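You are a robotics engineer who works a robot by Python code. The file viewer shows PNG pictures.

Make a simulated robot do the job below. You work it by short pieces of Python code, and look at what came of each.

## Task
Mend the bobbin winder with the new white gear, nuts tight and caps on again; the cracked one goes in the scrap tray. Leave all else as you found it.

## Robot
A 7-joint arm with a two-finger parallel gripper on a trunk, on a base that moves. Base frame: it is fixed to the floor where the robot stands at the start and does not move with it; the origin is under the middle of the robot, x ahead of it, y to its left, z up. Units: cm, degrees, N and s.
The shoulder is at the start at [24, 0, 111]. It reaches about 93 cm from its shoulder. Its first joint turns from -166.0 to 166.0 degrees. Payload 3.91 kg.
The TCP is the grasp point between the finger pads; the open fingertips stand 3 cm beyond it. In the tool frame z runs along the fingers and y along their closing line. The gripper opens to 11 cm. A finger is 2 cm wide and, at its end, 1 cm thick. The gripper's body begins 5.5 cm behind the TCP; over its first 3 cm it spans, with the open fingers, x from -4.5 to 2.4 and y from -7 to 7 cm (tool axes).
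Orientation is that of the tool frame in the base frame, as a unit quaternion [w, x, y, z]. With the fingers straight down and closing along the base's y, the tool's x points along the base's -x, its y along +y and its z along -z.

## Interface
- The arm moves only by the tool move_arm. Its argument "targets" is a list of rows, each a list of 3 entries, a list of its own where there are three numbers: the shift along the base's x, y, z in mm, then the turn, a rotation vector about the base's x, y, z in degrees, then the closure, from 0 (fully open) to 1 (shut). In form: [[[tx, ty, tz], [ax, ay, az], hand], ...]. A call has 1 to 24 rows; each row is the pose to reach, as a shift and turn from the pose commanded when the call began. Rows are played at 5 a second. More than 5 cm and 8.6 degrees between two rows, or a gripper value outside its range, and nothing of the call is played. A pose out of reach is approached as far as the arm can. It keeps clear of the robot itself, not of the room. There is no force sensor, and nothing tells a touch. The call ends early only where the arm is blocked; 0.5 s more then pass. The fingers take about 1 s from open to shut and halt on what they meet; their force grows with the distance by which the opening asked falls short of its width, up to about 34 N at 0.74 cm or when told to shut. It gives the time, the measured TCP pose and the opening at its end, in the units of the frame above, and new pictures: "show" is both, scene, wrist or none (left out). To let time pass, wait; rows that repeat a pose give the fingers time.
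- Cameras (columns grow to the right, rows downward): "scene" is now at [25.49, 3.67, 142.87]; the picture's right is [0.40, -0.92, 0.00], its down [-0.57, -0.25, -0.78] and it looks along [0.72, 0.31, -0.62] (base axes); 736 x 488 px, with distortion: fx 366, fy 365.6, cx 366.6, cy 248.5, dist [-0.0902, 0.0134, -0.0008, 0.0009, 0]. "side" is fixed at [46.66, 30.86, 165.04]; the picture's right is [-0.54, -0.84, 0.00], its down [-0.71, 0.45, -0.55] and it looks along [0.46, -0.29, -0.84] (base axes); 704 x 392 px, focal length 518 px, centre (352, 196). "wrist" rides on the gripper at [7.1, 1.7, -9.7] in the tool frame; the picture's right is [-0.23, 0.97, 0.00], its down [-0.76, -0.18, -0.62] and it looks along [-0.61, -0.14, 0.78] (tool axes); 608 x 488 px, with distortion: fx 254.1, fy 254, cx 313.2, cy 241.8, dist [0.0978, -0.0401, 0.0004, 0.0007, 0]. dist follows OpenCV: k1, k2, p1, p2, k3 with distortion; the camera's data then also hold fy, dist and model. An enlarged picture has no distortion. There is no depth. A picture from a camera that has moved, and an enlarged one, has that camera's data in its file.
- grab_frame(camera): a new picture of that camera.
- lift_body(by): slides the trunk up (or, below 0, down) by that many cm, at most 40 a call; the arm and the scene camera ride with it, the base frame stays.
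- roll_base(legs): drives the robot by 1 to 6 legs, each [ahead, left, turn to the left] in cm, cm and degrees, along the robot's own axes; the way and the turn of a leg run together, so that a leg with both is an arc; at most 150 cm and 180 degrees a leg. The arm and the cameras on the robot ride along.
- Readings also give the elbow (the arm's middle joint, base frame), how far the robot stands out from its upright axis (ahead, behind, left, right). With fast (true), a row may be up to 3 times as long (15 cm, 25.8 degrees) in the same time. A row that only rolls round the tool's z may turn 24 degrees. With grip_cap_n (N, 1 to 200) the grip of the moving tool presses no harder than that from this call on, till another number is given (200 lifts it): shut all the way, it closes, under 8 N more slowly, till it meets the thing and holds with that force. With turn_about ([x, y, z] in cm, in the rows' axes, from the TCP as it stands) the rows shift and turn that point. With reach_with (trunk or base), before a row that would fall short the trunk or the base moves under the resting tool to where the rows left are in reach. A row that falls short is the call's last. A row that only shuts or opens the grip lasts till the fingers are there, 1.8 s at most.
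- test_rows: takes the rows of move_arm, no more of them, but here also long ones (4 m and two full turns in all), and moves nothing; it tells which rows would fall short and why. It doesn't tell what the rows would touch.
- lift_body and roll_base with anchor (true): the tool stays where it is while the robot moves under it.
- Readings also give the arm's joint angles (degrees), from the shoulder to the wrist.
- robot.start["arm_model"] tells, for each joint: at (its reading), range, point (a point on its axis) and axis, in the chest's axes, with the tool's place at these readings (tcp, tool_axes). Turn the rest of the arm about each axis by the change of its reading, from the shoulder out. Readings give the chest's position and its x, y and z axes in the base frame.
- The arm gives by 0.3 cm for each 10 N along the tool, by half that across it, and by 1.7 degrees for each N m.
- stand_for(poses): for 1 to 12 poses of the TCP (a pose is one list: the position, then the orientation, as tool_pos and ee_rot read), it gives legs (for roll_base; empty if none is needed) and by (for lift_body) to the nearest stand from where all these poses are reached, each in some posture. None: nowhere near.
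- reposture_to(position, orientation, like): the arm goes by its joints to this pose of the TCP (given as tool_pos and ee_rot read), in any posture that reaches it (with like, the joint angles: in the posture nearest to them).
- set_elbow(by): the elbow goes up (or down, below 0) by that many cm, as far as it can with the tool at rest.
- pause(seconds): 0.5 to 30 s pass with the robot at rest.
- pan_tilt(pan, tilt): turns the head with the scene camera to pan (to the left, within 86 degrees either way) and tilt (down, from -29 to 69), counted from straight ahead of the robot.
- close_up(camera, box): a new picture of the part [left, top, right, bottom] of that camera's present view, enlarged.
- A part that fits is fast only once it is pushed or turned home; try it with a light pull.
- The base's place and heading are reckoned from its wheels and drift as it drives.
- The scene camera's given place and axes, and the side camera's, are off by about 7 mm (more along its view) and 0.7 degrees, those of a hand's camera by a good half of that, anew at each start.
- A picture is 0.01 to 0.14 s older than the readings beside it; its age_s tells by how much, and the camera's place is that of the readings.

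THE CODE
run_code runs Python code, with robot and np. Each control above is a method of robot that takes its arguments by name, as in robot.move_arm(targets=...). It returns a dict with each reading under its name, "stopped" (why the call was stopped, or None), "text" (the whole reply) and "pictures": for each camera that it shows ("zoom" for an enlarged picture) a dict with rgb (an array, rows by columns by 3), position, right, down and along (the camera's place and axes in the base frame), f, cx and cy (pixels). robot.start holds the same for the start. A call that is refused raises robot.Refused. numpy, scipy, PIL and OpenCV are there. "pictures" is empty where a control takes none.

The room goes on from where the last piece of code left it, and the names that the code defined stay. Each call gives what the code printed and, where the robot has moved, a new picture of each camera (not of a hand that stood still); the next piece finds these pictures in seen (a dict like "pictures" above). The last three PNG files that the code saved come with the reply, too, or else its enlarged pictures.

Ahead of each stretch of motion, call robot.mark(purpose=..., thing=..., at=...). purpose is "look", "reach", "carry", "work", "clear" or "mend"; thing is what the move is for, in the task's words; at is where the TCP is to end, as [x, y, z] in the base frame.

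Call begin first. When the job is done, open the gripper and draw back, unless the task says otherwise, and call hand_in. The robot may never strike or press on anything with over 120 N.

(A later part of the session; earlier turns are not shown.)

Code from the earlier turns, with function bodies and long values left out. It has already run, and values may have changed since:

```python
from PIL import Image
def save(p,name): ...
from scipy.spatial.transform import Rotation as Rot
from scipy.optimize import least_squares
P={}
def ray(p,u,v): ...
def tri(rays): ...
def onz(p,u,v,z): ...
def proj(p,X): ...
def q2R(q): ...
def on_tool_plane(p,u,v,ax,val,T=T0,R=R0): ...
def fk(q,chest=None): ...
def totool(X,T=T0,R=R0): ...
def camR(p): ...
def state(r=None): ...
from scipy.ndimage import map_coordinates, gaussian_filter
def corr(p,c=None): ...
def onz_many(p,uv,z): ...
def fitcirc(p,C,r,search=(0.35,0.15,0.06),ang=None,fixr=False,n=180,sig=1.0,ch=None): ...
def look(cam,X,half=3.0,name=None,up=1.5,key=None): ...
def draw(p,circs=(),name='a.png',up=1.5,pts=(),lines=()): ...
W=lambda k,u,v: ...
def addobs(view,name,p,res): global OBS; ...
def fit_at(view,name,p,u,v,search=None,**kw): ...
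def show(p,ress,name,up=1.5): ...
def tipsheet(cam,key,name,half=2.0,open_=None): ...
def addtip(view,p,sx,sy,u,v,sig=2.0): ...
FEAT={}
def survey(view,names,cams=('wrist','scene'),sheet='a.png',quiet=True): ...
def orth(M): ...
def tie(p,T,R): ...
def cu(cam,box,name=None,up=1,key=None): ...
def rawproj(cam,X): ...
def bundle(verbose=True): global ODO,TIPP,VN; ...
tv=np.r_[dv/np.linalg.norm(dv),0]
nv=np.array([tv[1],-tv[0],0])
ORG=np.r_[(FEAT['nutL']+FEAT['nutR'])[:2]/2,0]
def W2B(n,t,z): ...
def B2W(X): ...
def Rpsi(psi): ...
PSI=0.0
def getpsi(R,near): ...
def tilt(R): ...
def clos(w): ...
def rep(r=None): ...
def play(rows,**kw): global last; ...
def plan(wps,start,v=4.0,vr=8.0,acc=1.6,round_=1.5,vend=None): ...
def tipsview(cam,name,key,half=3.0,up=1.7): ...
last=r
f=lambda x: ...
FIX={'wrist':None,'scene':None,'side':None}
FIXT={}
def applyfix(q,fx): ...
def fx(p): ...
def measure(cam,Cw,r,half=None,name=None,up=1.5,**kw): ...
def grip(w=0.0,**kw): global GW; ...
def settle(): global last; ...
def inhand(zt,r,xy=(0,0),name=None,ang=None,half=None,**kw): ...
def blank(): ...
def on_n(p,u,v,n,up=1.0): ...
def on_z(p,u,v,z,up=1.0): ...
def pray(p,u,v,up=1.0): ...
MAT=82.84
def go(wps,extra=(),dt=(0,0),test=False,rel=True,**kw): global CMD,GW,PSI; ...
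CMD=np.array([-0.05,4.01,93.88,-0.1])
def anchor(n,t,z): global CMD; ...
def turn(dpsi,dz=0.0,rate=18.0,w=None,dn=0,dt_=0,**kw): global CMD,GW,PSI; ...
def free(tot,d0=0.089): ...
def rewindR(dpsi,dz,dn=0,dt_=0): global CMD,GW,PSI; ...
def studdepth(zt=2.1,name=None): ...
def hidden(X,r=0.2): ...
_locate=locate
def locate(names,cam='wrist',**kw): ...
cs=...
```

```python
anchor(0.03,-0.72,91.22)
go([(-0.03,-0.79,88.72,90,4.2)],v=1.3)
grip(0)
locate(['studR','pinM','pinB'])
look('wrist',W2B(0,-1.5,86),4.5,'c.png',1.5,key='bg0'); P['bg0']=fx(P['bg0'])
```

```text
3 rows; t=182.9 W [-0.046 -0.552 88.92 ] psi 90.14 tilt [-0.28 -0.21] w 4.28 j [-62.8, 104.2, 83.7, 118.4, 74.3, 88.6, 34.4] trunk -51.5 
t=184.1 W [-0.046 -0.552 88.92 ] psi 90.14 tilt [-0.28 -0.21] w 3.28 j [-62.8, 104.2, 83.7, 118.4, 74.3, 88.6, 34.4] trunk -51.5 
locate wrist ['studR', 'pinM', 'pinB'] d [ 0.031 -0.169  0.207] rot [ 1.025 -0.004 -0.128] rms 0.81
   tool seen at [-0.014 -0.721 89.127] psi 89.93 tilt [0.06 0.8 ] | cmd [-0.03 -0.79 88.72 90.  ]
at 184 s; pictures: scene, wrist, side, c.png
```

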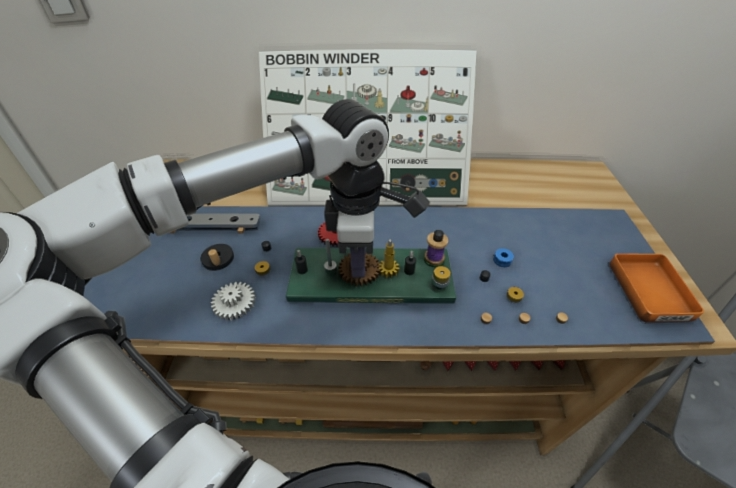

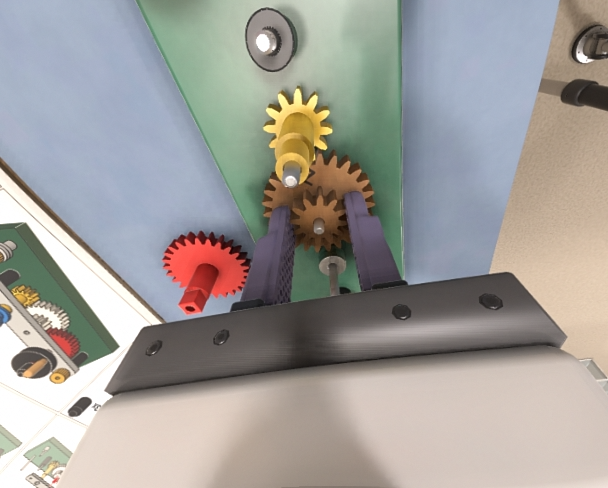

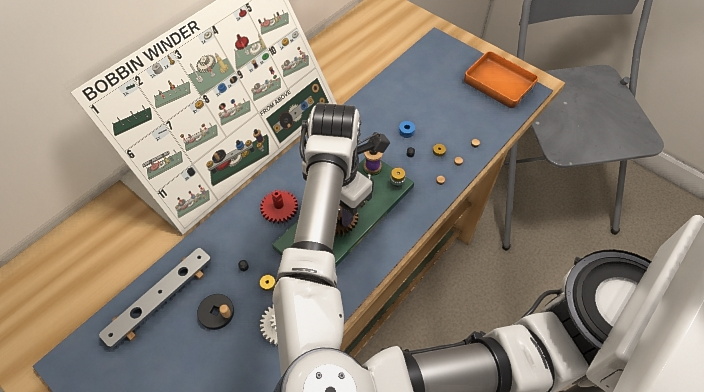

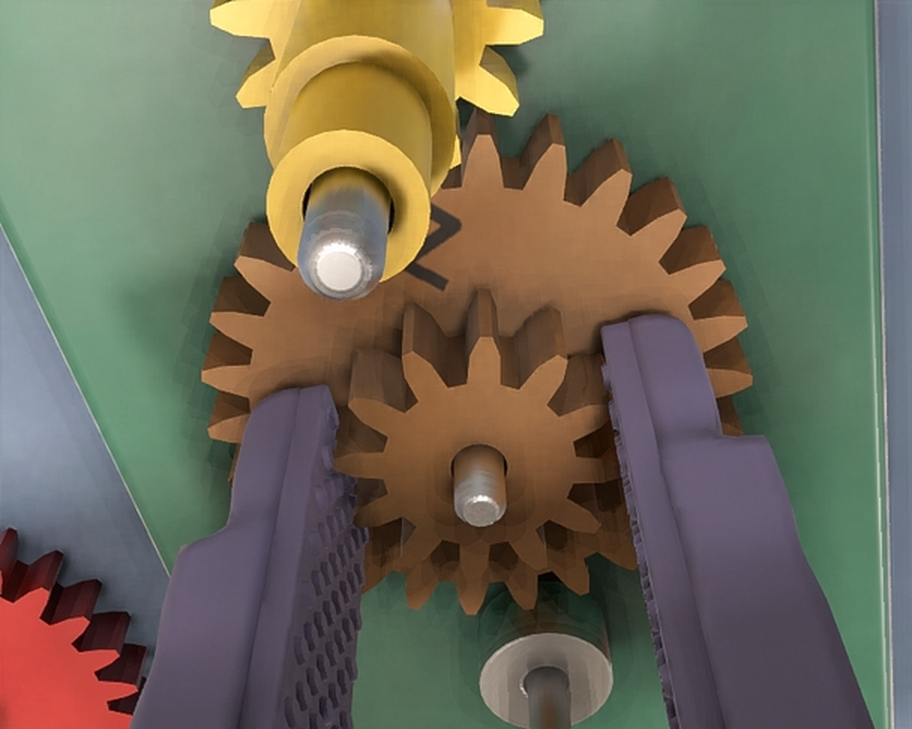

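```python
robot.mark(purpose='carry',thing='cracked gear',at=list(W2B(-3.1,-50.3,87.5)))
go([(-0.03,-0.8,90.2,90,0,0.6),(-0.03,-0.8,92.6,90,0,1.0),(-0.03,-0.8,96.3,90,0,2.0),(-0.03,-0.8,98.2,90,0),(-3.1,-50.3,96.5,90,0),(-3.1,-50.3,91.5,90,0)],v=4.4,round_=1.5)
blank()
```

```text
25 rows; t=190.0 W [ -3.194 -50.303  91.66 ] psi 90.05 tilt [ 0.07 -0.09] w 3.28 j [15.7, 106.4, 93.7, 71.0, 73.4, 91.9, 4.2] trunk -51.5
at 190 s; pictures: scene, wrist, side, z.png
```

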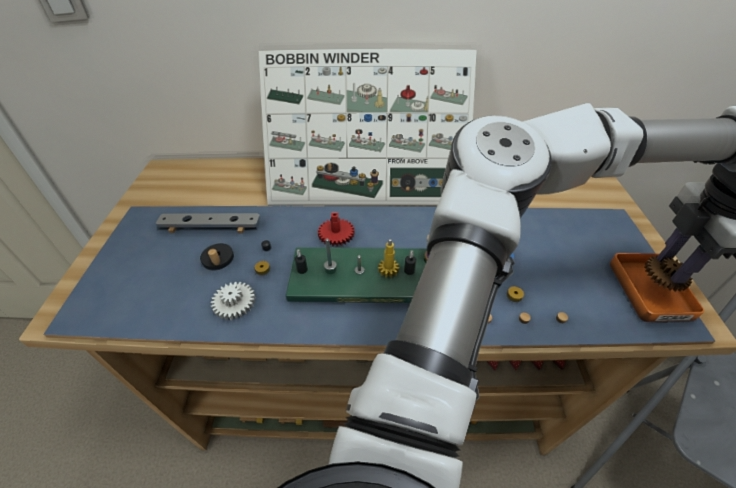

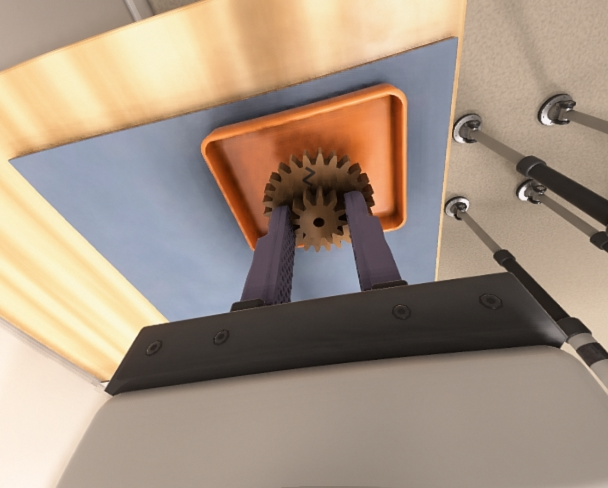

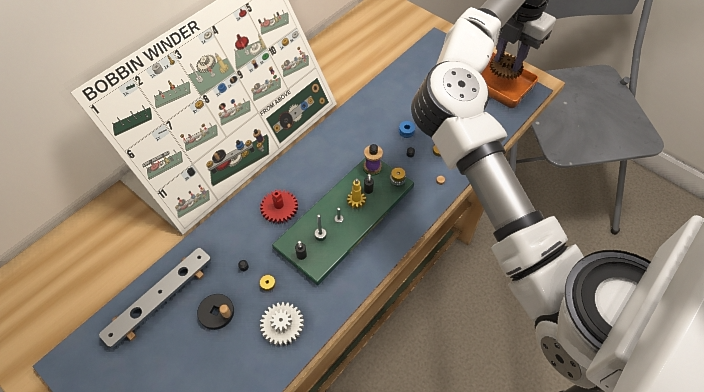

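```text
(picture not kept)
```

```python
locate(['nutT','d1','d2','d3','spool','studL','studR'],'scene')
look('scene',W2B(0,-2,86),4,'a.png',1.5,key='s'); P['s']=fx(P['s'])
p=look('wrist',W2B(-3.1,-50.3,85.6),8,None); q=corr(p)
cs=[W2B(-3.1+a*6.15,-50.3+b*4.6,85.6) for a,b in [(1,1),(1,-1),(-1,-1),(-1,1)]]
draw(q,[(W2B(-3.1,-50.3,84.15),3.5)],'b.png',1.3,lines=[(cs[i],cs[(i+1)%4]) for i in range(4)]);
```

```text
locate scene ['d1', 'd2', 'd3', 'studL', 'studR'] d [-0.028  0.007  0.026] rot [ 0.004 -0.003 -0.021] rms 0.39
at 190 s; pictures: a.png, b.png
```

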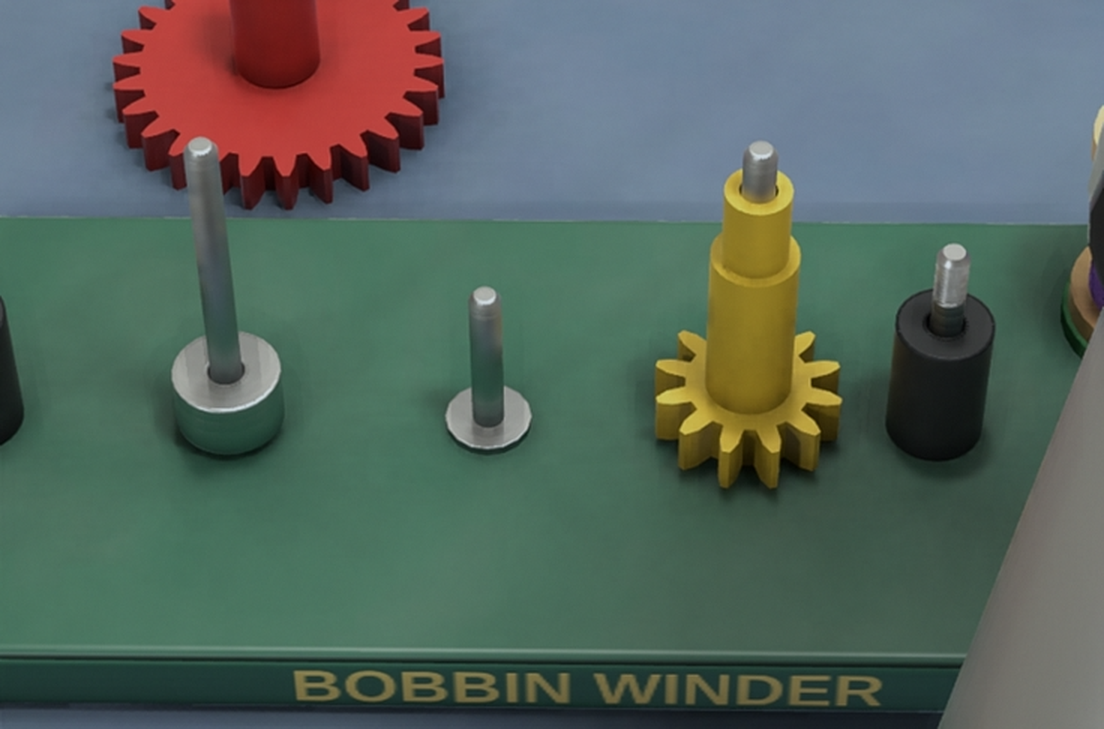

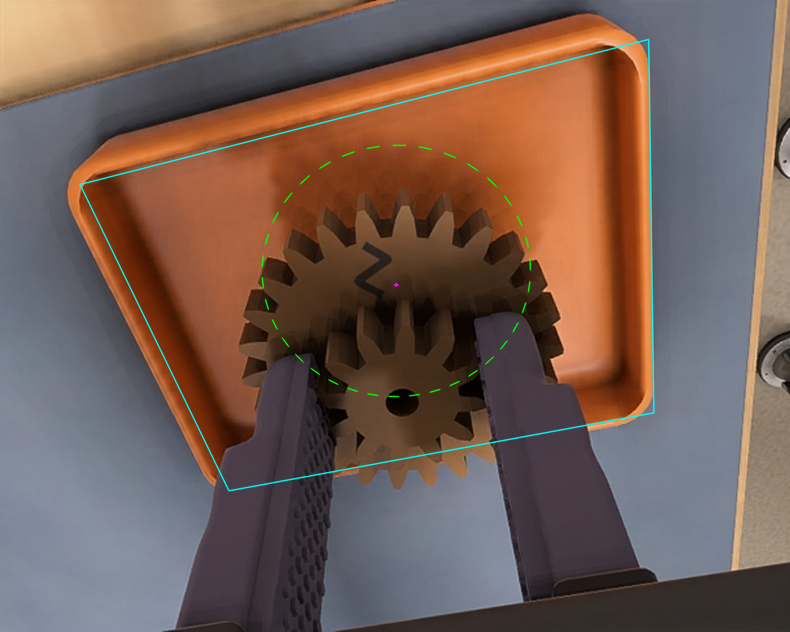

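```python
def toothphase(q,Cw,N,r0,r1,score,ang=None,frame=None):
    """angle (deg from +n towards +t) of a tooth, modulo 360/N"""
    a=np.radians(np.arange(0,360,0.25)); 
    if ang is not None: a=np.radians(np.concatenate([np.arange(x,x+k*360/N,0.25) for x,k in ang]))
    rr=np.linspace(r0,r1,6); C=W2B(*Cw)
    X=C+np.cos(a)[:,None,None]*rr[None,:,None]*nv+np.sin(a)[:,None,None]*rr[None,:,None]*tv
    uv=proj(q,X); v=np.stack([map_coordinates(q['rgb'][...,k].astype(float),[uv[...,1],uv[...,0]],order=1) for k in range(3)],-1)
    s=score(v).mean(1); c=((s-s.mean())*np.exp(1j*N*a)).mean()
    return (np.degrees(np.angle(c))/N)%(360/N),abs(c)
def drawgear(q,gs,name,up=1.5):
    L=[]
    for Cw,N,R_,ph in gs:
        for k in range(N):
            a=np.radians(ph+360*k/N); d=np.cos(a)*nv+np.sin(a)*tv; L.append((W2B(*Cw)+d*(R_-0.5),W2B(*Cw)+d*R_))
    return draw(q,[(W2B(*g[0]),0.34) for g in gs],name,up,lines=L)
locate(['d1','studL','studR','nutL_p','capC_p','spool','crank_p','bob_p'],'side')
h=measure('side',(-5.5,20,MAT+2.4),0.34,search=(1.0,0.3,0.1,0.05),fixr=True,half=4.2); 
q=h['q']; Image.fromarray(q['rgb']).save('c.png'); P['wg_d']=q
print(on_z(q,352,196,MAT+2.4))
print('scene',on_z(P['wg_s'],578,328,MAT+2.4,1.5))
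```

```text
drop studL 3.7
   drop bob_p 3.8
locate side ['d1', 'studR', 'nutL_p', 'capC_p', 'spool', 'crank_p'] d [ 0.038 -0.054 -0.107] rot [-0.033  0.012  0.078] rms 0.95
side circle [-4.931 20.399 85.24 ] r 0.374 frac 0.54 rms 0.013
[-5.529 19.927 85.24 ]
scene [-5.762 19.341 85.24 ]
at 190 s; pictures: c.png
```

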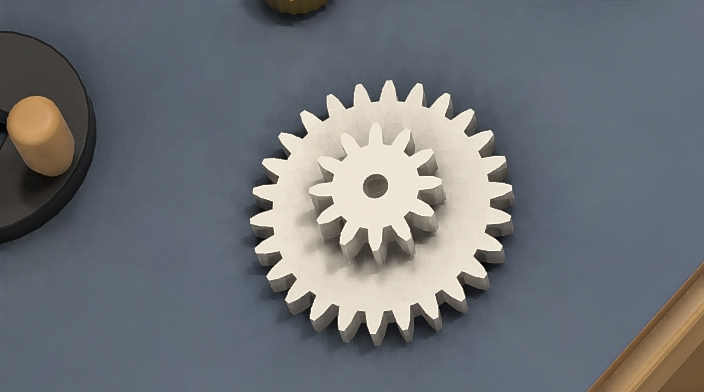

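```python
h=measure('side',(-5.76,19.3,MAT+2.4),0.34,search=(0.15,0.08,0.05),fixr=True,half=4.2); q=h['q']; WG=h['W'].copy()
print(B2W(tri([ray(q,*h['uv']),pray(P['wg_s'],578,328,1.5)])[0]))
br=lambda v:1/(1+np.exp(-(v.mean(-1)-205)/6))
pw=toothphase(q,(WG[0],WG[1],MAT+1.0),26,3.15,3.4,br); pp=toothphase(q,WG,12,1.35,1.6,lambda v:v.mean(-1))
print('wheel',pw,'pinion',pp)
drawgear(q,[((WG[0],WG[1],MAT+1.0),26,3.5,pw[0]),(WG,12,1.75,pp[0])],'a.png',1.8)
yl=lambda v:1/(1+np.exp(-((v[...,0]-v[...,2])-95)/10))
ys=toothphase(P['s'],(-0.03,-5.58,85.5),12,1.35,1.65,lambda v:v[...,0]+v[...,1],ang=[(60,8)])
qd=fx(look('side',W2B(-0.03,-5.58,85.5),2.5)); yd=toothphase(qd,(-0.03,-5.58,85.5),12,1.35,1.65,lambda v:v[...,0]+v[...,1],ang=[(30,8)])
print('yellow',ys,yd)
drawgear(qd,[((-0.03,-5.58,85.5),12,1.75,yd[0])],'b.png',1.3)
g=P['gt_w']; rd=lambda v:v[...,0]-v[...,1]
print('orig: red',toothphase(g,(-0.025,4.0,86.72),26,3.15,3.4,lambda v:v[...,0],ang=[(180,13)]),'pinion',toothphase(g,(-0.02,-0.79,86.9),12,1.35,1.6,lambda v:v[...,0]+v[...,1]),'wheel',toothphase(g,(-0.02,-0.79,85.5),26,3.15,3.4,lambda v:v[...,0]-v[...,2],ang=[(330,4),(150,4)]))
```

```text
side circle [-5.772 19.371 85.24 ] r 0.330 frac 1.00 rms 0.005
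[-5.752 19.359 85.21 ]
wheel (np.float64(6.996654523517668), np.float64(0.26794628973997947)) pinion (np.float64(15.134873096818836), np.float64(30.533403969189962))
yellow (np.float64(15.330974073499211), np.float64(61.908764793048626)) (np.float64(16.177421749266728), np.float64(74.2876963351799))
orig: red (np.float64(7.198140649425266), np.float64(27.74807562887045)) pinion (np.float64(14.895519228416518), np.float64(44.215063695699925)) wheel (np.float64(6.975364910375266), np.float64(25.546141264286433))
at 190 s; pictures: a.png, b.png
```

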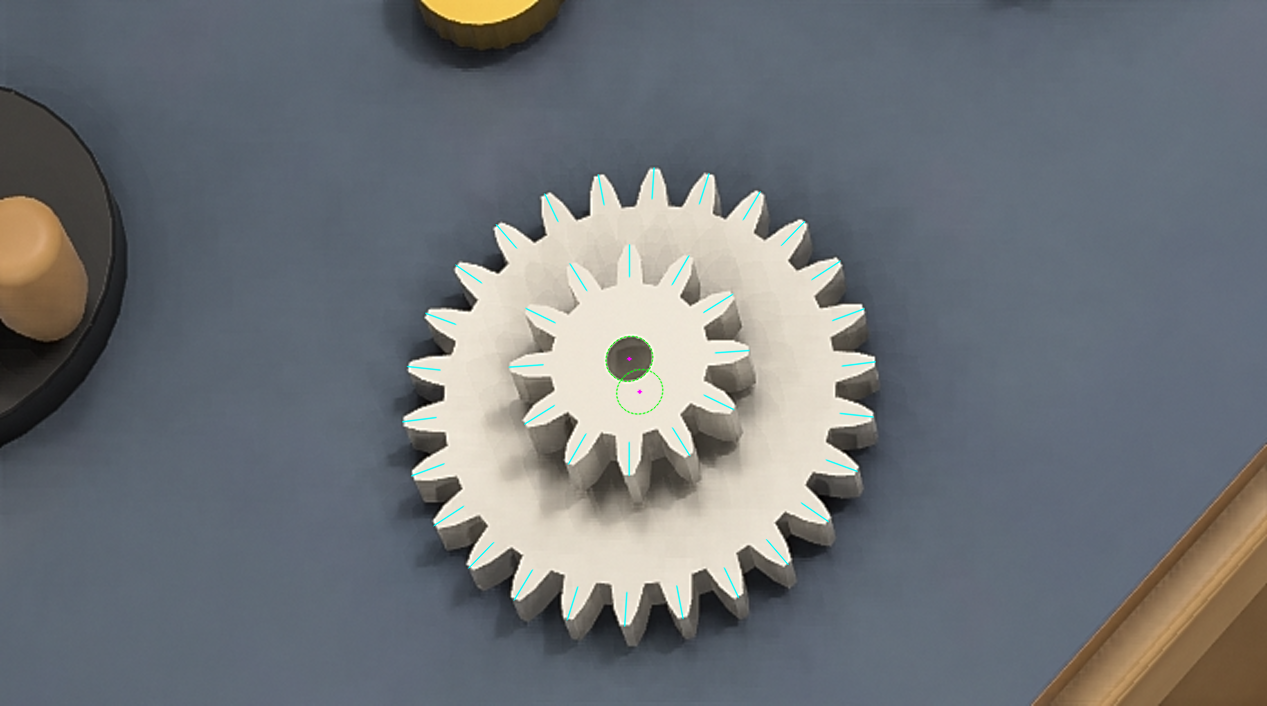

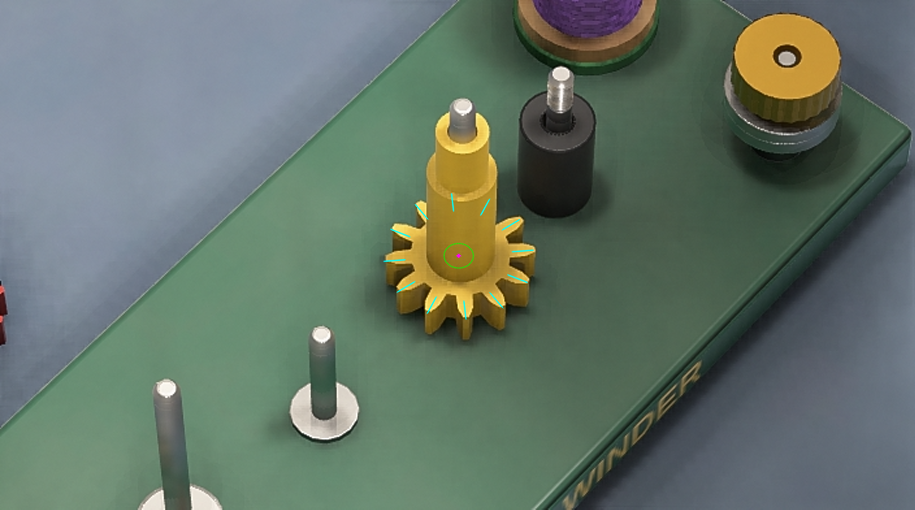

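```python
go([(-3.1,-50.3,88.3,90,0),(-3.1,-50.3,87.42,90,0,0.5)],v=1.8)
robot.mark(purpose='clear',thing='cracked gear',at=list(W2B(-3.1,-50.3,91)))
grip(4.4)
look('scene',W2B(-3,-50,84),7,'a.png',1.0)
robot.mark(purpose='reach',thing='new white gear',at=list(W2B(-5.76,19.36,87.05)))
go([(-3.1,-50.3,90.5,90,4.4),(-3.2,-48,96.8,90,4.4),(-5.76,19.36,96.8,90,4.4),(-5.76,19.36,89.4,90,4.4)],v=4.7,round_=3.0,acc=2.0)
```

```text
6 rows; t=191.5 W [ -3.13  -50.228  87.51 ] psi 90.05 tilt [ 0.07 -0.09] w 3.28 j [15.0, 103.5, 95.7, 73.2, 75.5, 88.5, 3.3] trunk -51.5 
t=192.3 W [ -3.127 -50.219  87.53 ] psi 90.05 tilt [ 0.07 -0.09] w 4.34 j [15.0, 103.5, 95.7, 73.2, 75.5, 88.5, 3.3] trunk -51.5 
25 rows; t=198.2 W [-5.723 19.399 89.67 ] psi 90.05 tilt [ 0.07 -0.09] w 4.34 j [-90.4, 98.7, 79.6, 117.7, 77.4, 95.0, 62.0] trunk -51.5
at 198 s; pictures: scene, wrist, side, a.png
```

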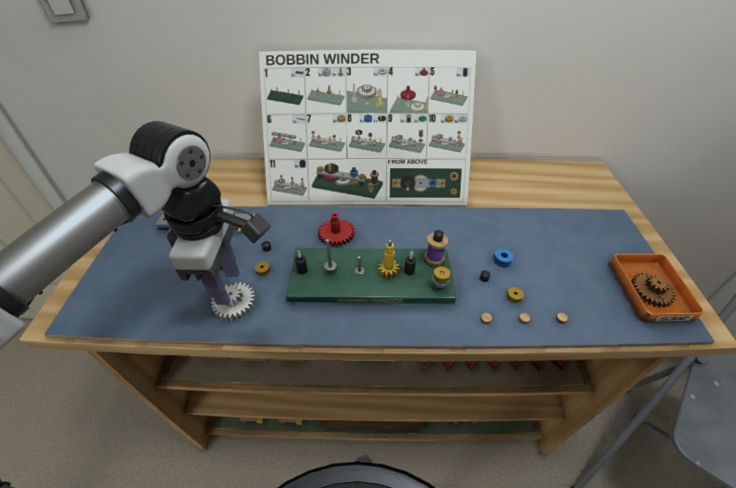

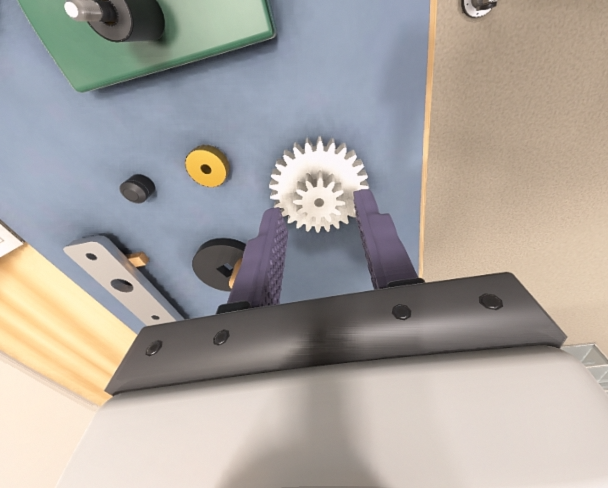

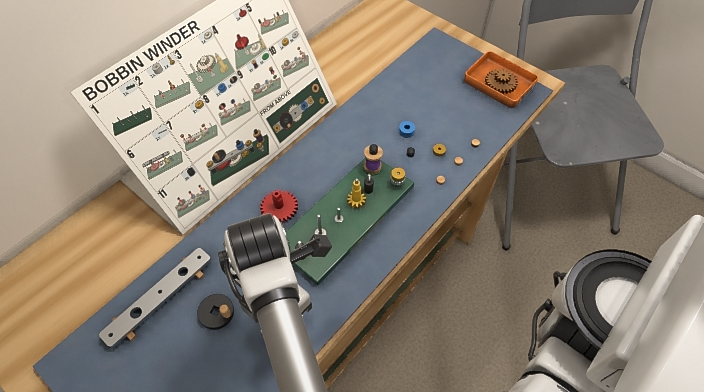

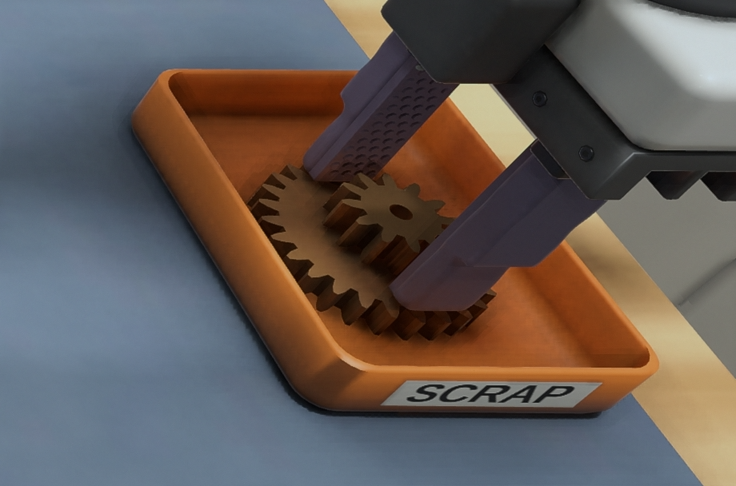

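```python
FEAT['wg_p']=np.r_[W2B(-5.76,19.36,85.22),0.338]
locate(['wg_p','nutL_p','capC_p','studL'])
h=measure('wrist',(-5.76,19.36,85.22),0.338,search=(0.2,0.08,0.05),fixr=True,half=4.2); q=h['q']; w=h['W']
pw=toothphase(q,(w[0],w[1],MAT+1.0),26,3.15,3.4,lambda v:v.mean(-1),ang=[(215,8)]); pp=toothphase(q,w,12,1.35,1.6,lambda v:v.mean(-1)); print(pw,pp)
drawgear(q,[((w[0],w[1],MAT+1.0),26,3.5,pw[0]),(w,12,1.75,pp[0])],'a.png',1.5)
look('scene',W2B(-3,-50,84),7,'b.png',1.0)
```

```text
locate wrist ['wg_p', 'nutL_p', 'capC_p', 'studL'] d [ 0.01  -0.056 -0.099] rot [-0.597  0.011 -0.114] rms 0.58
   tool seen at [-5.712 19.342 89.571] psi 89.91 tilt [-0.12 -0.61] | cmd [-5.76 19.36 89.4  90.  ]
wrist circle [-5.754 19.356 85.22 ] r 0.331 frac 1.00 rms 0.004 in tool [-0.06   0.033  4.351]
(np.float64(6.866600807802295), np.float64(39.44137512501079)) (np.float64(14.98123825220542), np.float64(19.06121508715267))
at 198 s; pictures: a.png, b.png
```

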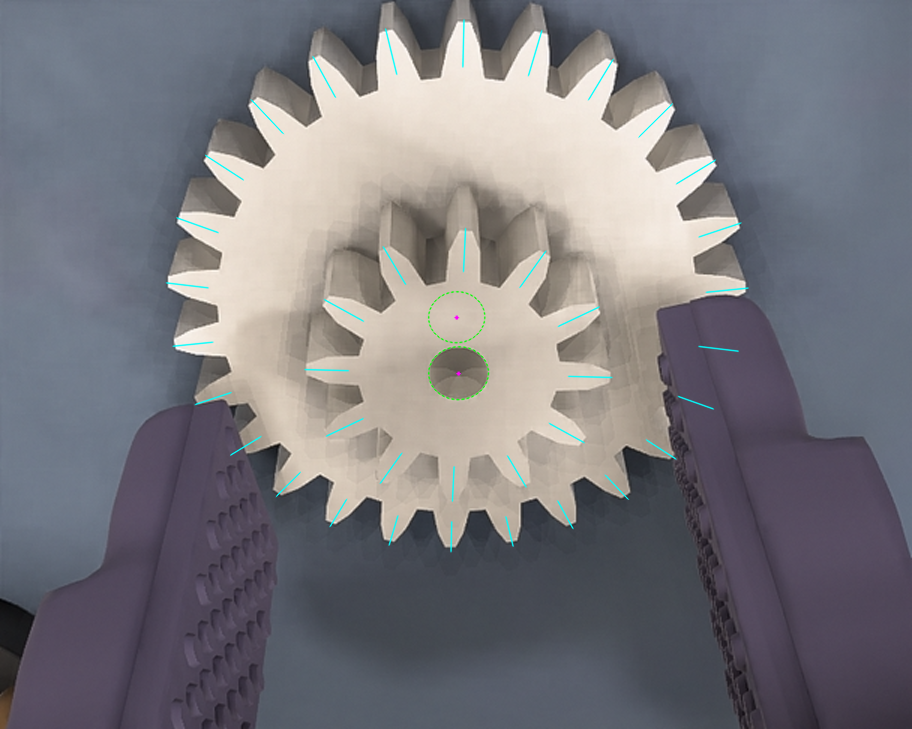

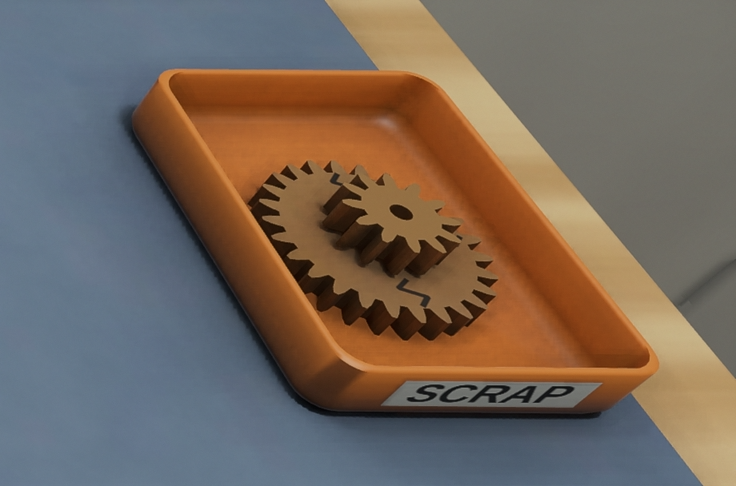

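```python
SIG={'pinC':0.03,'pinM':0.03,'pinB':0.03,'studL':0.02,'studR':0.02}
def _locate(names,cam='wrist',verbose=True,prior=None):
    prior=prior or ((0.11,0.06) if cam=='wrist' else (0.1,0.1))
    obs=[]
    for n in names:
        f=FEAT[n]; p=look(cam,f[:3],max(f[3]*1.5,1.5))
        if p is None: continue
        q=corr(p); res=fitcirc(q,f[:3],f[3],search=(0.2,0.08,0.05) if f[3]<0.5 else (0.3,0.12,0.06),fixr=True)
        if res is not None and res['frac']>0.35 and res['rms']<0.016 and abs(res['r']-f[3])<0.03: obs.append((n,q,res))
    if not obs: print('no features'); FIX[cam]=None; return None
    piv=obs[0][1]['T'] if cam=='wrist' else obs[0][1]['position']
    def f_(x):
        out=[]
        for n,q,res in obs:
            sg=SIG.get(n,0.04 if n.endswith('_p') else 0.012)
            q2=applyfix(q,(x,piv)); F=FEAT[n]; d=np.linalg.norm(F[:3]-q2['position']); z=(F[:3]-q2['position'])@q2['along']
            out+=list((proj(q2,F[:3])-res['uv'])*z/q['f']/sg)+[(F[3]-res['r']*d/np.linalg.norm(res['C']-q['position']))/max(sg,0.012)]
        return np.r_[out,x[:3]/prior[0],x[3:]/prior[1]]
    while True:
        s=least_squares(f_,np.zeros(6)); e=np.abs(s.fun[:-6].reshape(-1,3)).max(1)
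        if e.max()>2.2 and len(obs)>2: print('   drop',obs[e.argmax()][0],round(e.max(),1)); obs.pop(e.argmax())
        else: break
    FIX[cam]=(s.x,piv); FIXT[cam]=last['clock']
    if verbose: print('locate',cam,[o[0] for o in obs],'d',B2W(ORG+s.x[:3]),'rot',s.x[3:],'rms %.2f'%np.sqrt(np.mean(s.fun[:-6]**2)))
    if cam=='wrist':
        T=piv+s.x[:3]; R=Rot.from_rotvec(np.radians(s.x[3:])).as_matrix()@obs[0][1]['R']
        if verbose: print('   tool seen at',B2W(T),'psi %.2f'%getpsi(R,PSI),'tilt',np.round(tilt(R),2),'| cmd',CMD)
        return T,R
T,R=locate(['wg_p','nutL_p','capC_p','studL']); w=B2W(T)
anchor(0.7*w[0]+0.3*CMD[0],0.7*w[1]+0.3*CMD[1],w[2])
go([(-5.76,19.36,87.07,90,4.2)],v=1.3)
grip(0)
locate(['nutL_p','capC_p','studL'])
h=inhand(1.85,0.334,search=(0.2,0.08,0.05),fixr=True,half=4.2,name='a.png')
```

```text
locate wrist ['wg_p', 'nutL_p', 'capC_p', 'studL'] d [ 0.026 -0.094 -0.1  ] rot [-0.028  0.014  0.01 ] rms 0.65
   tool seen at [-5.697 19.305 89.57 ] psi 90.04 tilt [ 0.04 -0.07] | cmd [-5.76 19.36 89.4  90.  ]
3 rows; t=199.6 W [-5.774 19.508 87.11 ] psi 90.05 tilt [-0.09 -0.07] w 4.27 j [-90.6, 97.0, 82.4, 118.8, 80.2, 93.2, 61.7] trunk -51.5 
t=200.6 W [-5.771 19.517 87.12 ] psi 90.05 tilt [ 0.07 -0.09] w 3.28 j [-90.7, 96.9, 82.4, 118.8, 80.3, 93.2, 61.7] trunk -51.5 
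locate wrist ['nutL_p', 'capC_p', 'studL'] d [ 0.013 -0.11  -0.142] rot [-0.02   0.015  0.002] rms 0.59
   tool seen at [-5.757 19.408 86.978] psi 90.03 tilt [ 0.03 -0.09] | cmd [-5.76 19.36 87.07 90.  ]
in hand [-0.015 -0.     1.85 ] r 0.335 frac 1.00 rms 0.003
at 201 s; pictures: scene, wrist, side, a.png
```

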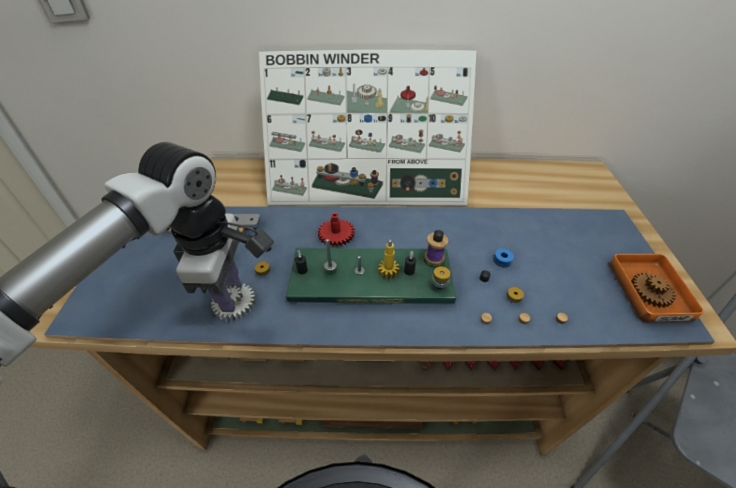

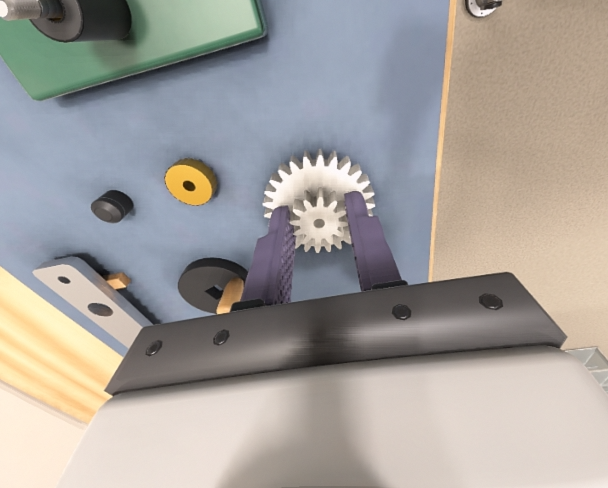

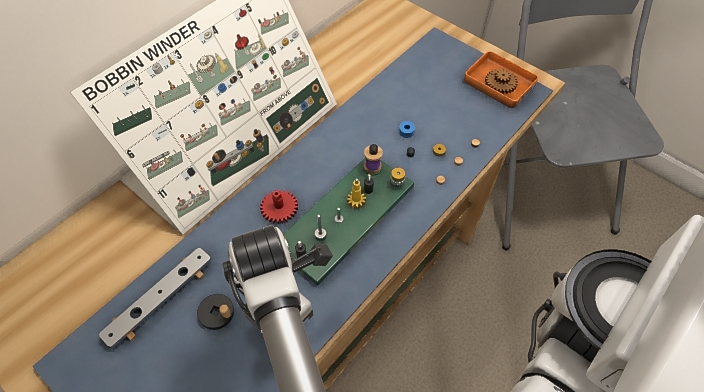

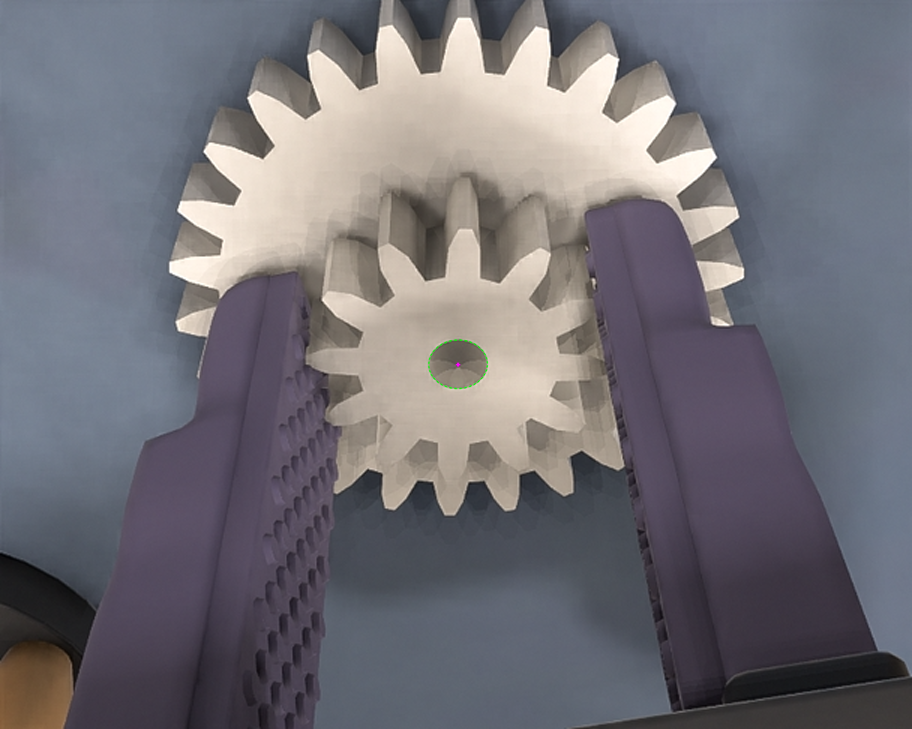

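```python
anchor(-5.757,19.39,87.0)
robot.mark(purpose='carry',thing='new white gear',at=list(W2B(0,-0.79,88.7)))
go([(-5.757,19.39,89.5,90,0),(-5.5,18.5,97.4,90,0),(-0.02,-0.75,97.8,90,0),(-0.02,-0.75,95.6,90,0),(-0.02,-0.75,92.5,90,0,1.2)],v=3.5,round_=2.0)
blank()
```

```text
16 rows; t=204.2 W [-0.203 -0.589 92.42 ] psi 90.14 tilt [0. 0.] w 3.28 j [-63.4, 108.6, 80.8, 117.0, 69.3, 89.4, 35.6] trunk -51.5
at 204 s; pictures: scene, wrist, side, z.png
```

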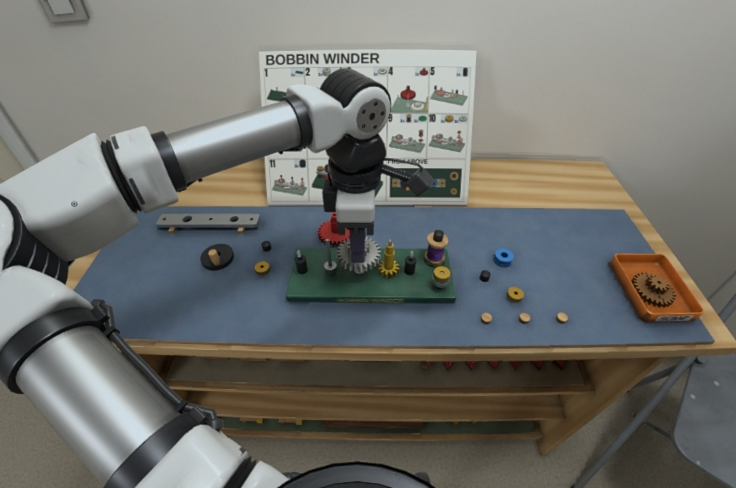

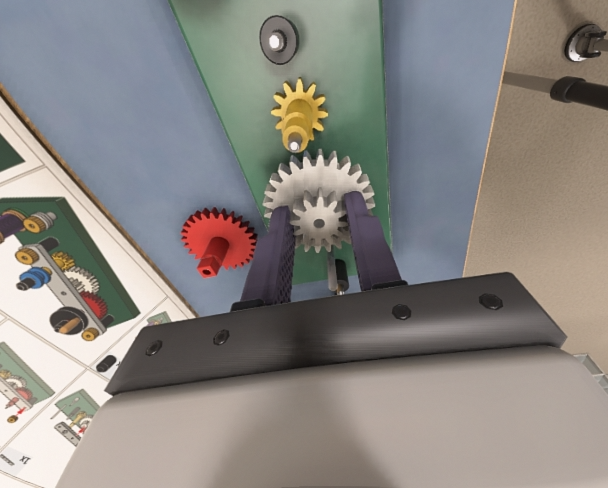

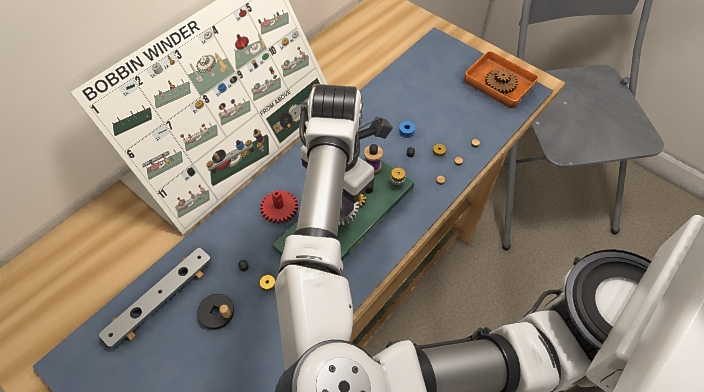

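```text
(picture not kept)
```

```python
locate(['nutT','d1','d2','d3','spool','studL','studR'],'scene')
T,R=locate(['studR','pinB','nutT','spool'])
h=inhand(1.8,0.334,search=(0.2,0.08,0.05),fixr=True,half=4.2)
print('bore by hand camera',B2W(T+R@h['tool']))
look('scene',W2B(0,-0.8,88.3),3.3,'a.png',1.9,key='s'); P['s']=fx(P['s'])
look('wrist',W2B(0,-5,88),4,'b.png',1.5,key='t'); P['t']=fx(P['t'])
```

```text
locate scene ['nutT', 'd1', 'd2', 'd3', 'spool', 'studL', 'studR'] d [-0.031  0.016  0.038] rot [ 0.002  0.009 -0.016] rms 0.17
locate wrist ['pinB'] d [ 0.105 -0.12  -0.016] rot [ 0.    -0.     0.003] rms 0.53
   tool seen at [-0.097 -0.708 92.404] psi 90.07 tilt [ 0.02 -0.06] | cmd [-0.02 -0.75 92.5  90.  ]
in hand [0.017 0.007 1.8  ] r 0.334 frac 1.00 rms 0.004
bore by hand camera [-0.104 -0.727 90.604]
at 204 s; pictures: a.png, b.png
```

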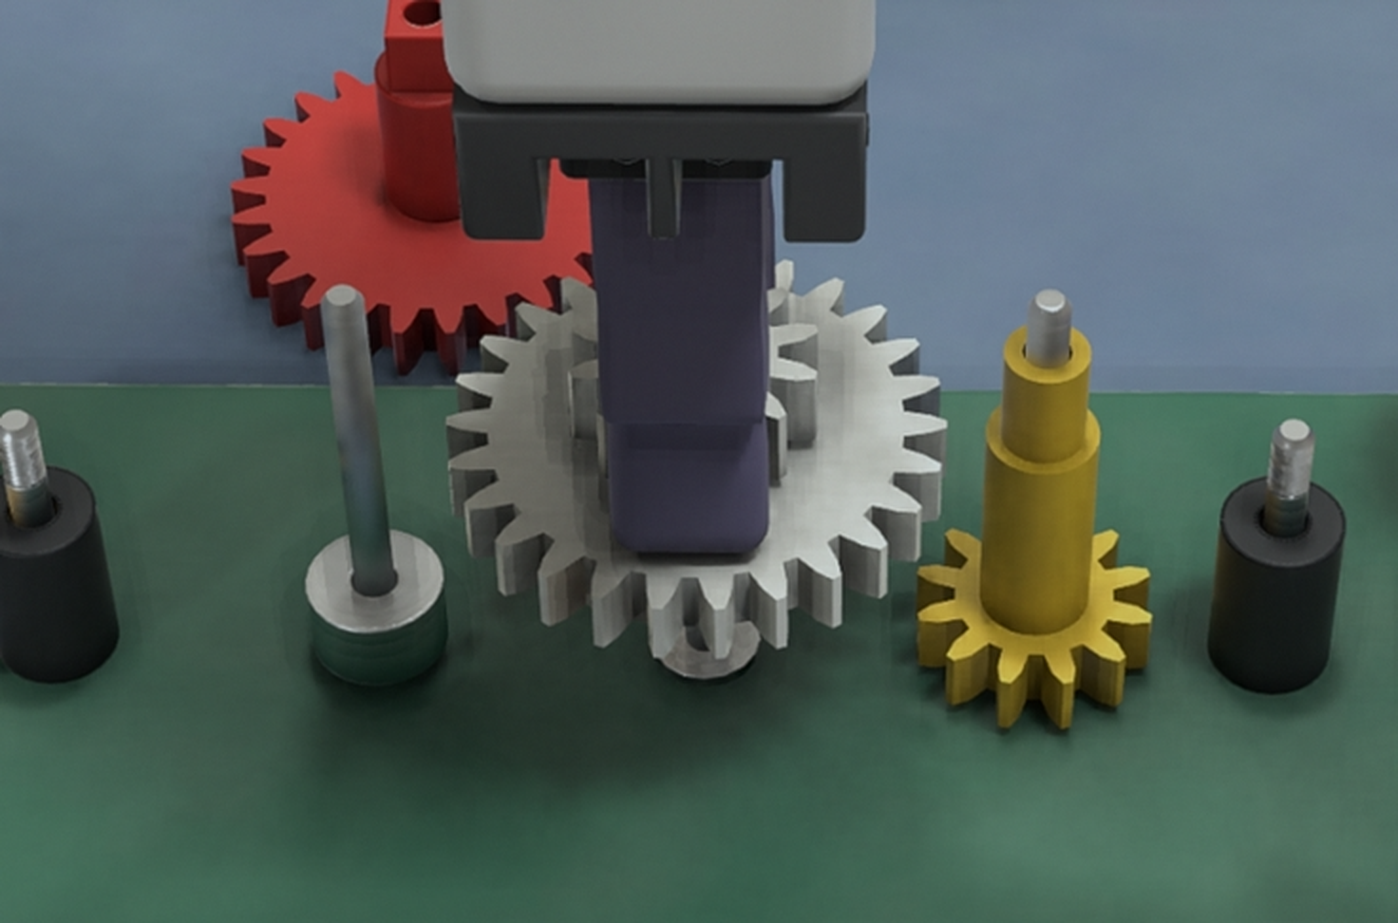

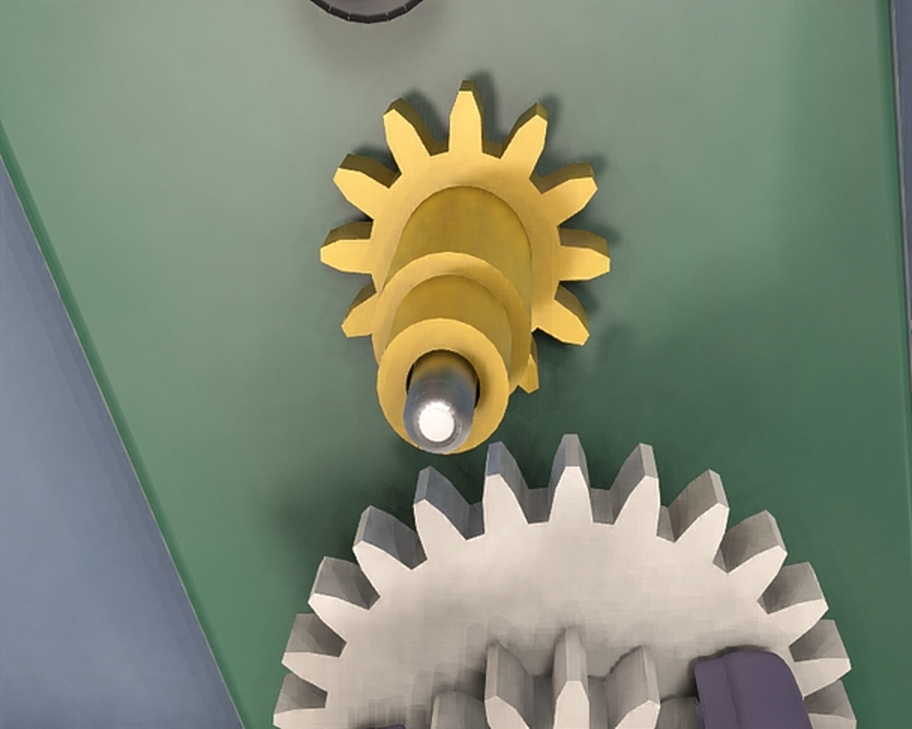

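```python
L_=on_n(P['s'],447,422,-0.1,1.9); R_=on_n(P['s'],946,427,-0.1,1.9); print(L_,R_,(L_+R_)/2)
print('pinC',on_n(P['s'],342,294,-0.025,1.9),'pinB',on_n(P['s'],1050,298,-0.03,1.9),'studR',on_n(P['s'],1294,429,-0.03,1.9),'studL',on_n(P['s'],16,419,-0.012,1.9))
print('collar',on_n(P['s'],708,679,-0.8,1.9))
s=measure('wrist',B2W(FEAT['studR']),0.199,search=(0.15,0.05,0.03),name='a.png',up=1,ch=(-1,-1,-1))
print('pinB eye',on_z(P['t'],436,423,91.6,1.5))
print('yellow',toothphase(P['t'],(-0.03,-5.58,85.5),12,1.35,1.65,lambda v:v[...,0],ang=[(150,8)]))
w=B2W(T+R@h['tool']); q=fx(look('wrist',W2B(w[0],w[1],89.2),4.2))
print('wheel',toothphase(q,(w[0],w[1],w[2]-1.4),26,3.15,3.4,lambda v:v.mean(-1),ang=[(215,8)]))
```

```text
[-0.1    2.744 89.149] [-0.1   -4.22  89.129] [-0.1   -0.738 89.139]
pinC [-0.025  4.022 91.564] pinB [-0.03  -5.569 91.595] studR [-0.03  -9.073 89.072] studL [-0.012  8.805 89.048]
collar [-0.8   -0.837 84.483]
wrist circle [-0.028 -9.029 89.08 ] r 0.198 frac 1.00 rms 0.002 in tool [ 8.317 -0.057  3.333]
pinB eye [ 0.07  -5.696 91.6  ]
yellow (np.float64(15.970993515327487), np.float64(40.69783685357522))
wheel (np.float64(6.826572051966616), np.float64(31.969370822758844))
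at 204 s; pictures: a.png
```

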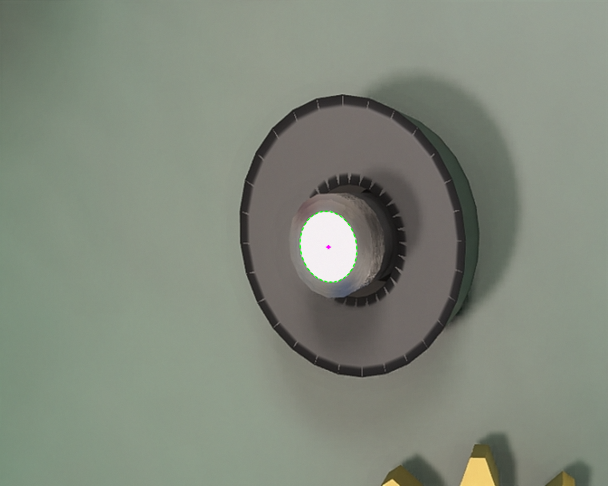

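```python
def fx(p):
    if p.get('fixed'): return p
    q=corr(p)
    if FIX[p['cam']] is not None and FIXT.get(p['cam'])==last['clock']: q=applyfix(q,FIX[p['cam']]); q['fixed']=True
    return q
for k in ('s','t','gt_w','gt_scene','rs','wg_s','crw','crs','rg0','bg0','tr_s'): P[k]['fixed']=True
CHN={'studR':(-1,-1,-1),'studL':(-1,-1,-1)}
def _locate(names,cam='wrist',verbose=True,prior=None):
    prior=prior or ((0.11,0.06) if cam=='wrist' else (0.1,0.1))
    obs=[]
    for n in names:
        f=FEAT[n]; p=look(cam,f[:3],max(f[3]*1.5,1.5))
        if p is None: continue
        q=corr(p); res=None
        for off in ([(0,0)] if f[3]>0.3 or cam!='wrist' else [(0,0),(.14,0),(-.14,0),(0,.14),(0,-.14)]):
            r_=fitcirc(q,f[:3]+[off[0],off[1],0],f[3],search=(0.15,0.06,0.03) if f[3]<0.3 else (0.2,0.08,0.05) if f[3]<0.5 else (0.3,0.12,0.06),fixr=True,ch=CHN.get(n))
            if r_ is not None and abs(r_['r']-f[3])<0.03 and (res is None or r_['frac']-20*r_['rms']>res['frac']-20*res['rms']): res=r_
        if res is not None and res['frac']>0.35 and res['rms']<0.016: obs.append((n,q,res))
    if not obs: print('no features'); FIX[cam]=None; return None
    piv=obs[0][1]['T'] if cam=='wrist' else obs[0][1]['position']
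    def f_(x):
        out=[]
        for n,q,res in obs:
            sg=SIG.get(n,0.04 if n.endswith('_p') else 0.012)
            q2=applyfix(q,(x,piv)); F=FEAT[n]; d=np.linalg.norm(F[:3]-q2['position']); z=(F[:3]-q2['position'])@q2['along']
            out+=list((proj(q2,F[:3])-res['uv'])*z/q['f']/sg)+[(F[3]-res['r']*d/np.linalg.norm(res['C']-q['position']))/max(sg,0.012)]
        return np.r_[out,x[:3]/prior[0],x[3:]/prior[1]]
    while True:
        s=least_squares(f_,np.zeros(6)); e=np.abs(s.fun[:-6].reshape(-1,3)).max(1)
        if e.max()>2.2 and len(obs)>2: print('   drop',obs[e.argmax()][0],round(e.max(),1)); obs.pop(e.argmax())
        else: break
    FIX[cam]=(s.x,piv); FIXT[cam]=last['clock']
    if verbose: print('locate',cam,[o[0] for o in obs],'d',B2W(ORG+s.x[:3]),'rot',s.x[3:],'rms %.2f'%np.sqrt(np.mean(s.fun[:-6]**2)))
    if cam=='wrist':
        T=piv+s.x[:3]; R=Rot.from_rotvec(np.radians(s.x[3:])).as_matrix()@obs[0][1]['R']
        if verbose: print('   tool seen at',B2W(T),'psi %.2f'%getpsi(R,PSI),'tilt',np.round(tilt(R),2),'| cmd',CMD)
        return T,R
SIG.update(studR=0.012,studL=0.015)
FEAT['redp']=None; del FEAT['redp']
T,R=locate(['studR','pinB'])
z0=B2W(T)[2]
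robot.mark(purpose='work',thing='new white gear',at=list(W2B(0,-0.79,88.7)))
go([(CMD[0]+0.04,CMD[1]-0.015,CMD[2]-0.25,90,0,0.3),(CMD[0]+0.04,CMD[1]-0.015,CMD[2]-0.9,90,0,0.22)],v=0.3)
blank()
```

```text
locate wrist ['studR', 'pinB'] d [ 0.09  -0.175  0.087] rot [-0.008 -0.003  0.002] rms 0.43
   tool seen at [-0.113 -0.764 92.507] psi 90.07 tilt [ 0.02 -0.07] | cmd [-0.02 -0.75 92.5  90.  ]
5 rows; t=205.5 W [-0.013 -0.687 91.72 ] psi 90.14 tilt [ 0.16 -0.02] w 3.28 j [-63.3, 108.2, 81.6, 117.3, 70.1, 88.8, 35.4] trunk -51.5
at 206 s; pictures: scene, wrist, side, z.png
```

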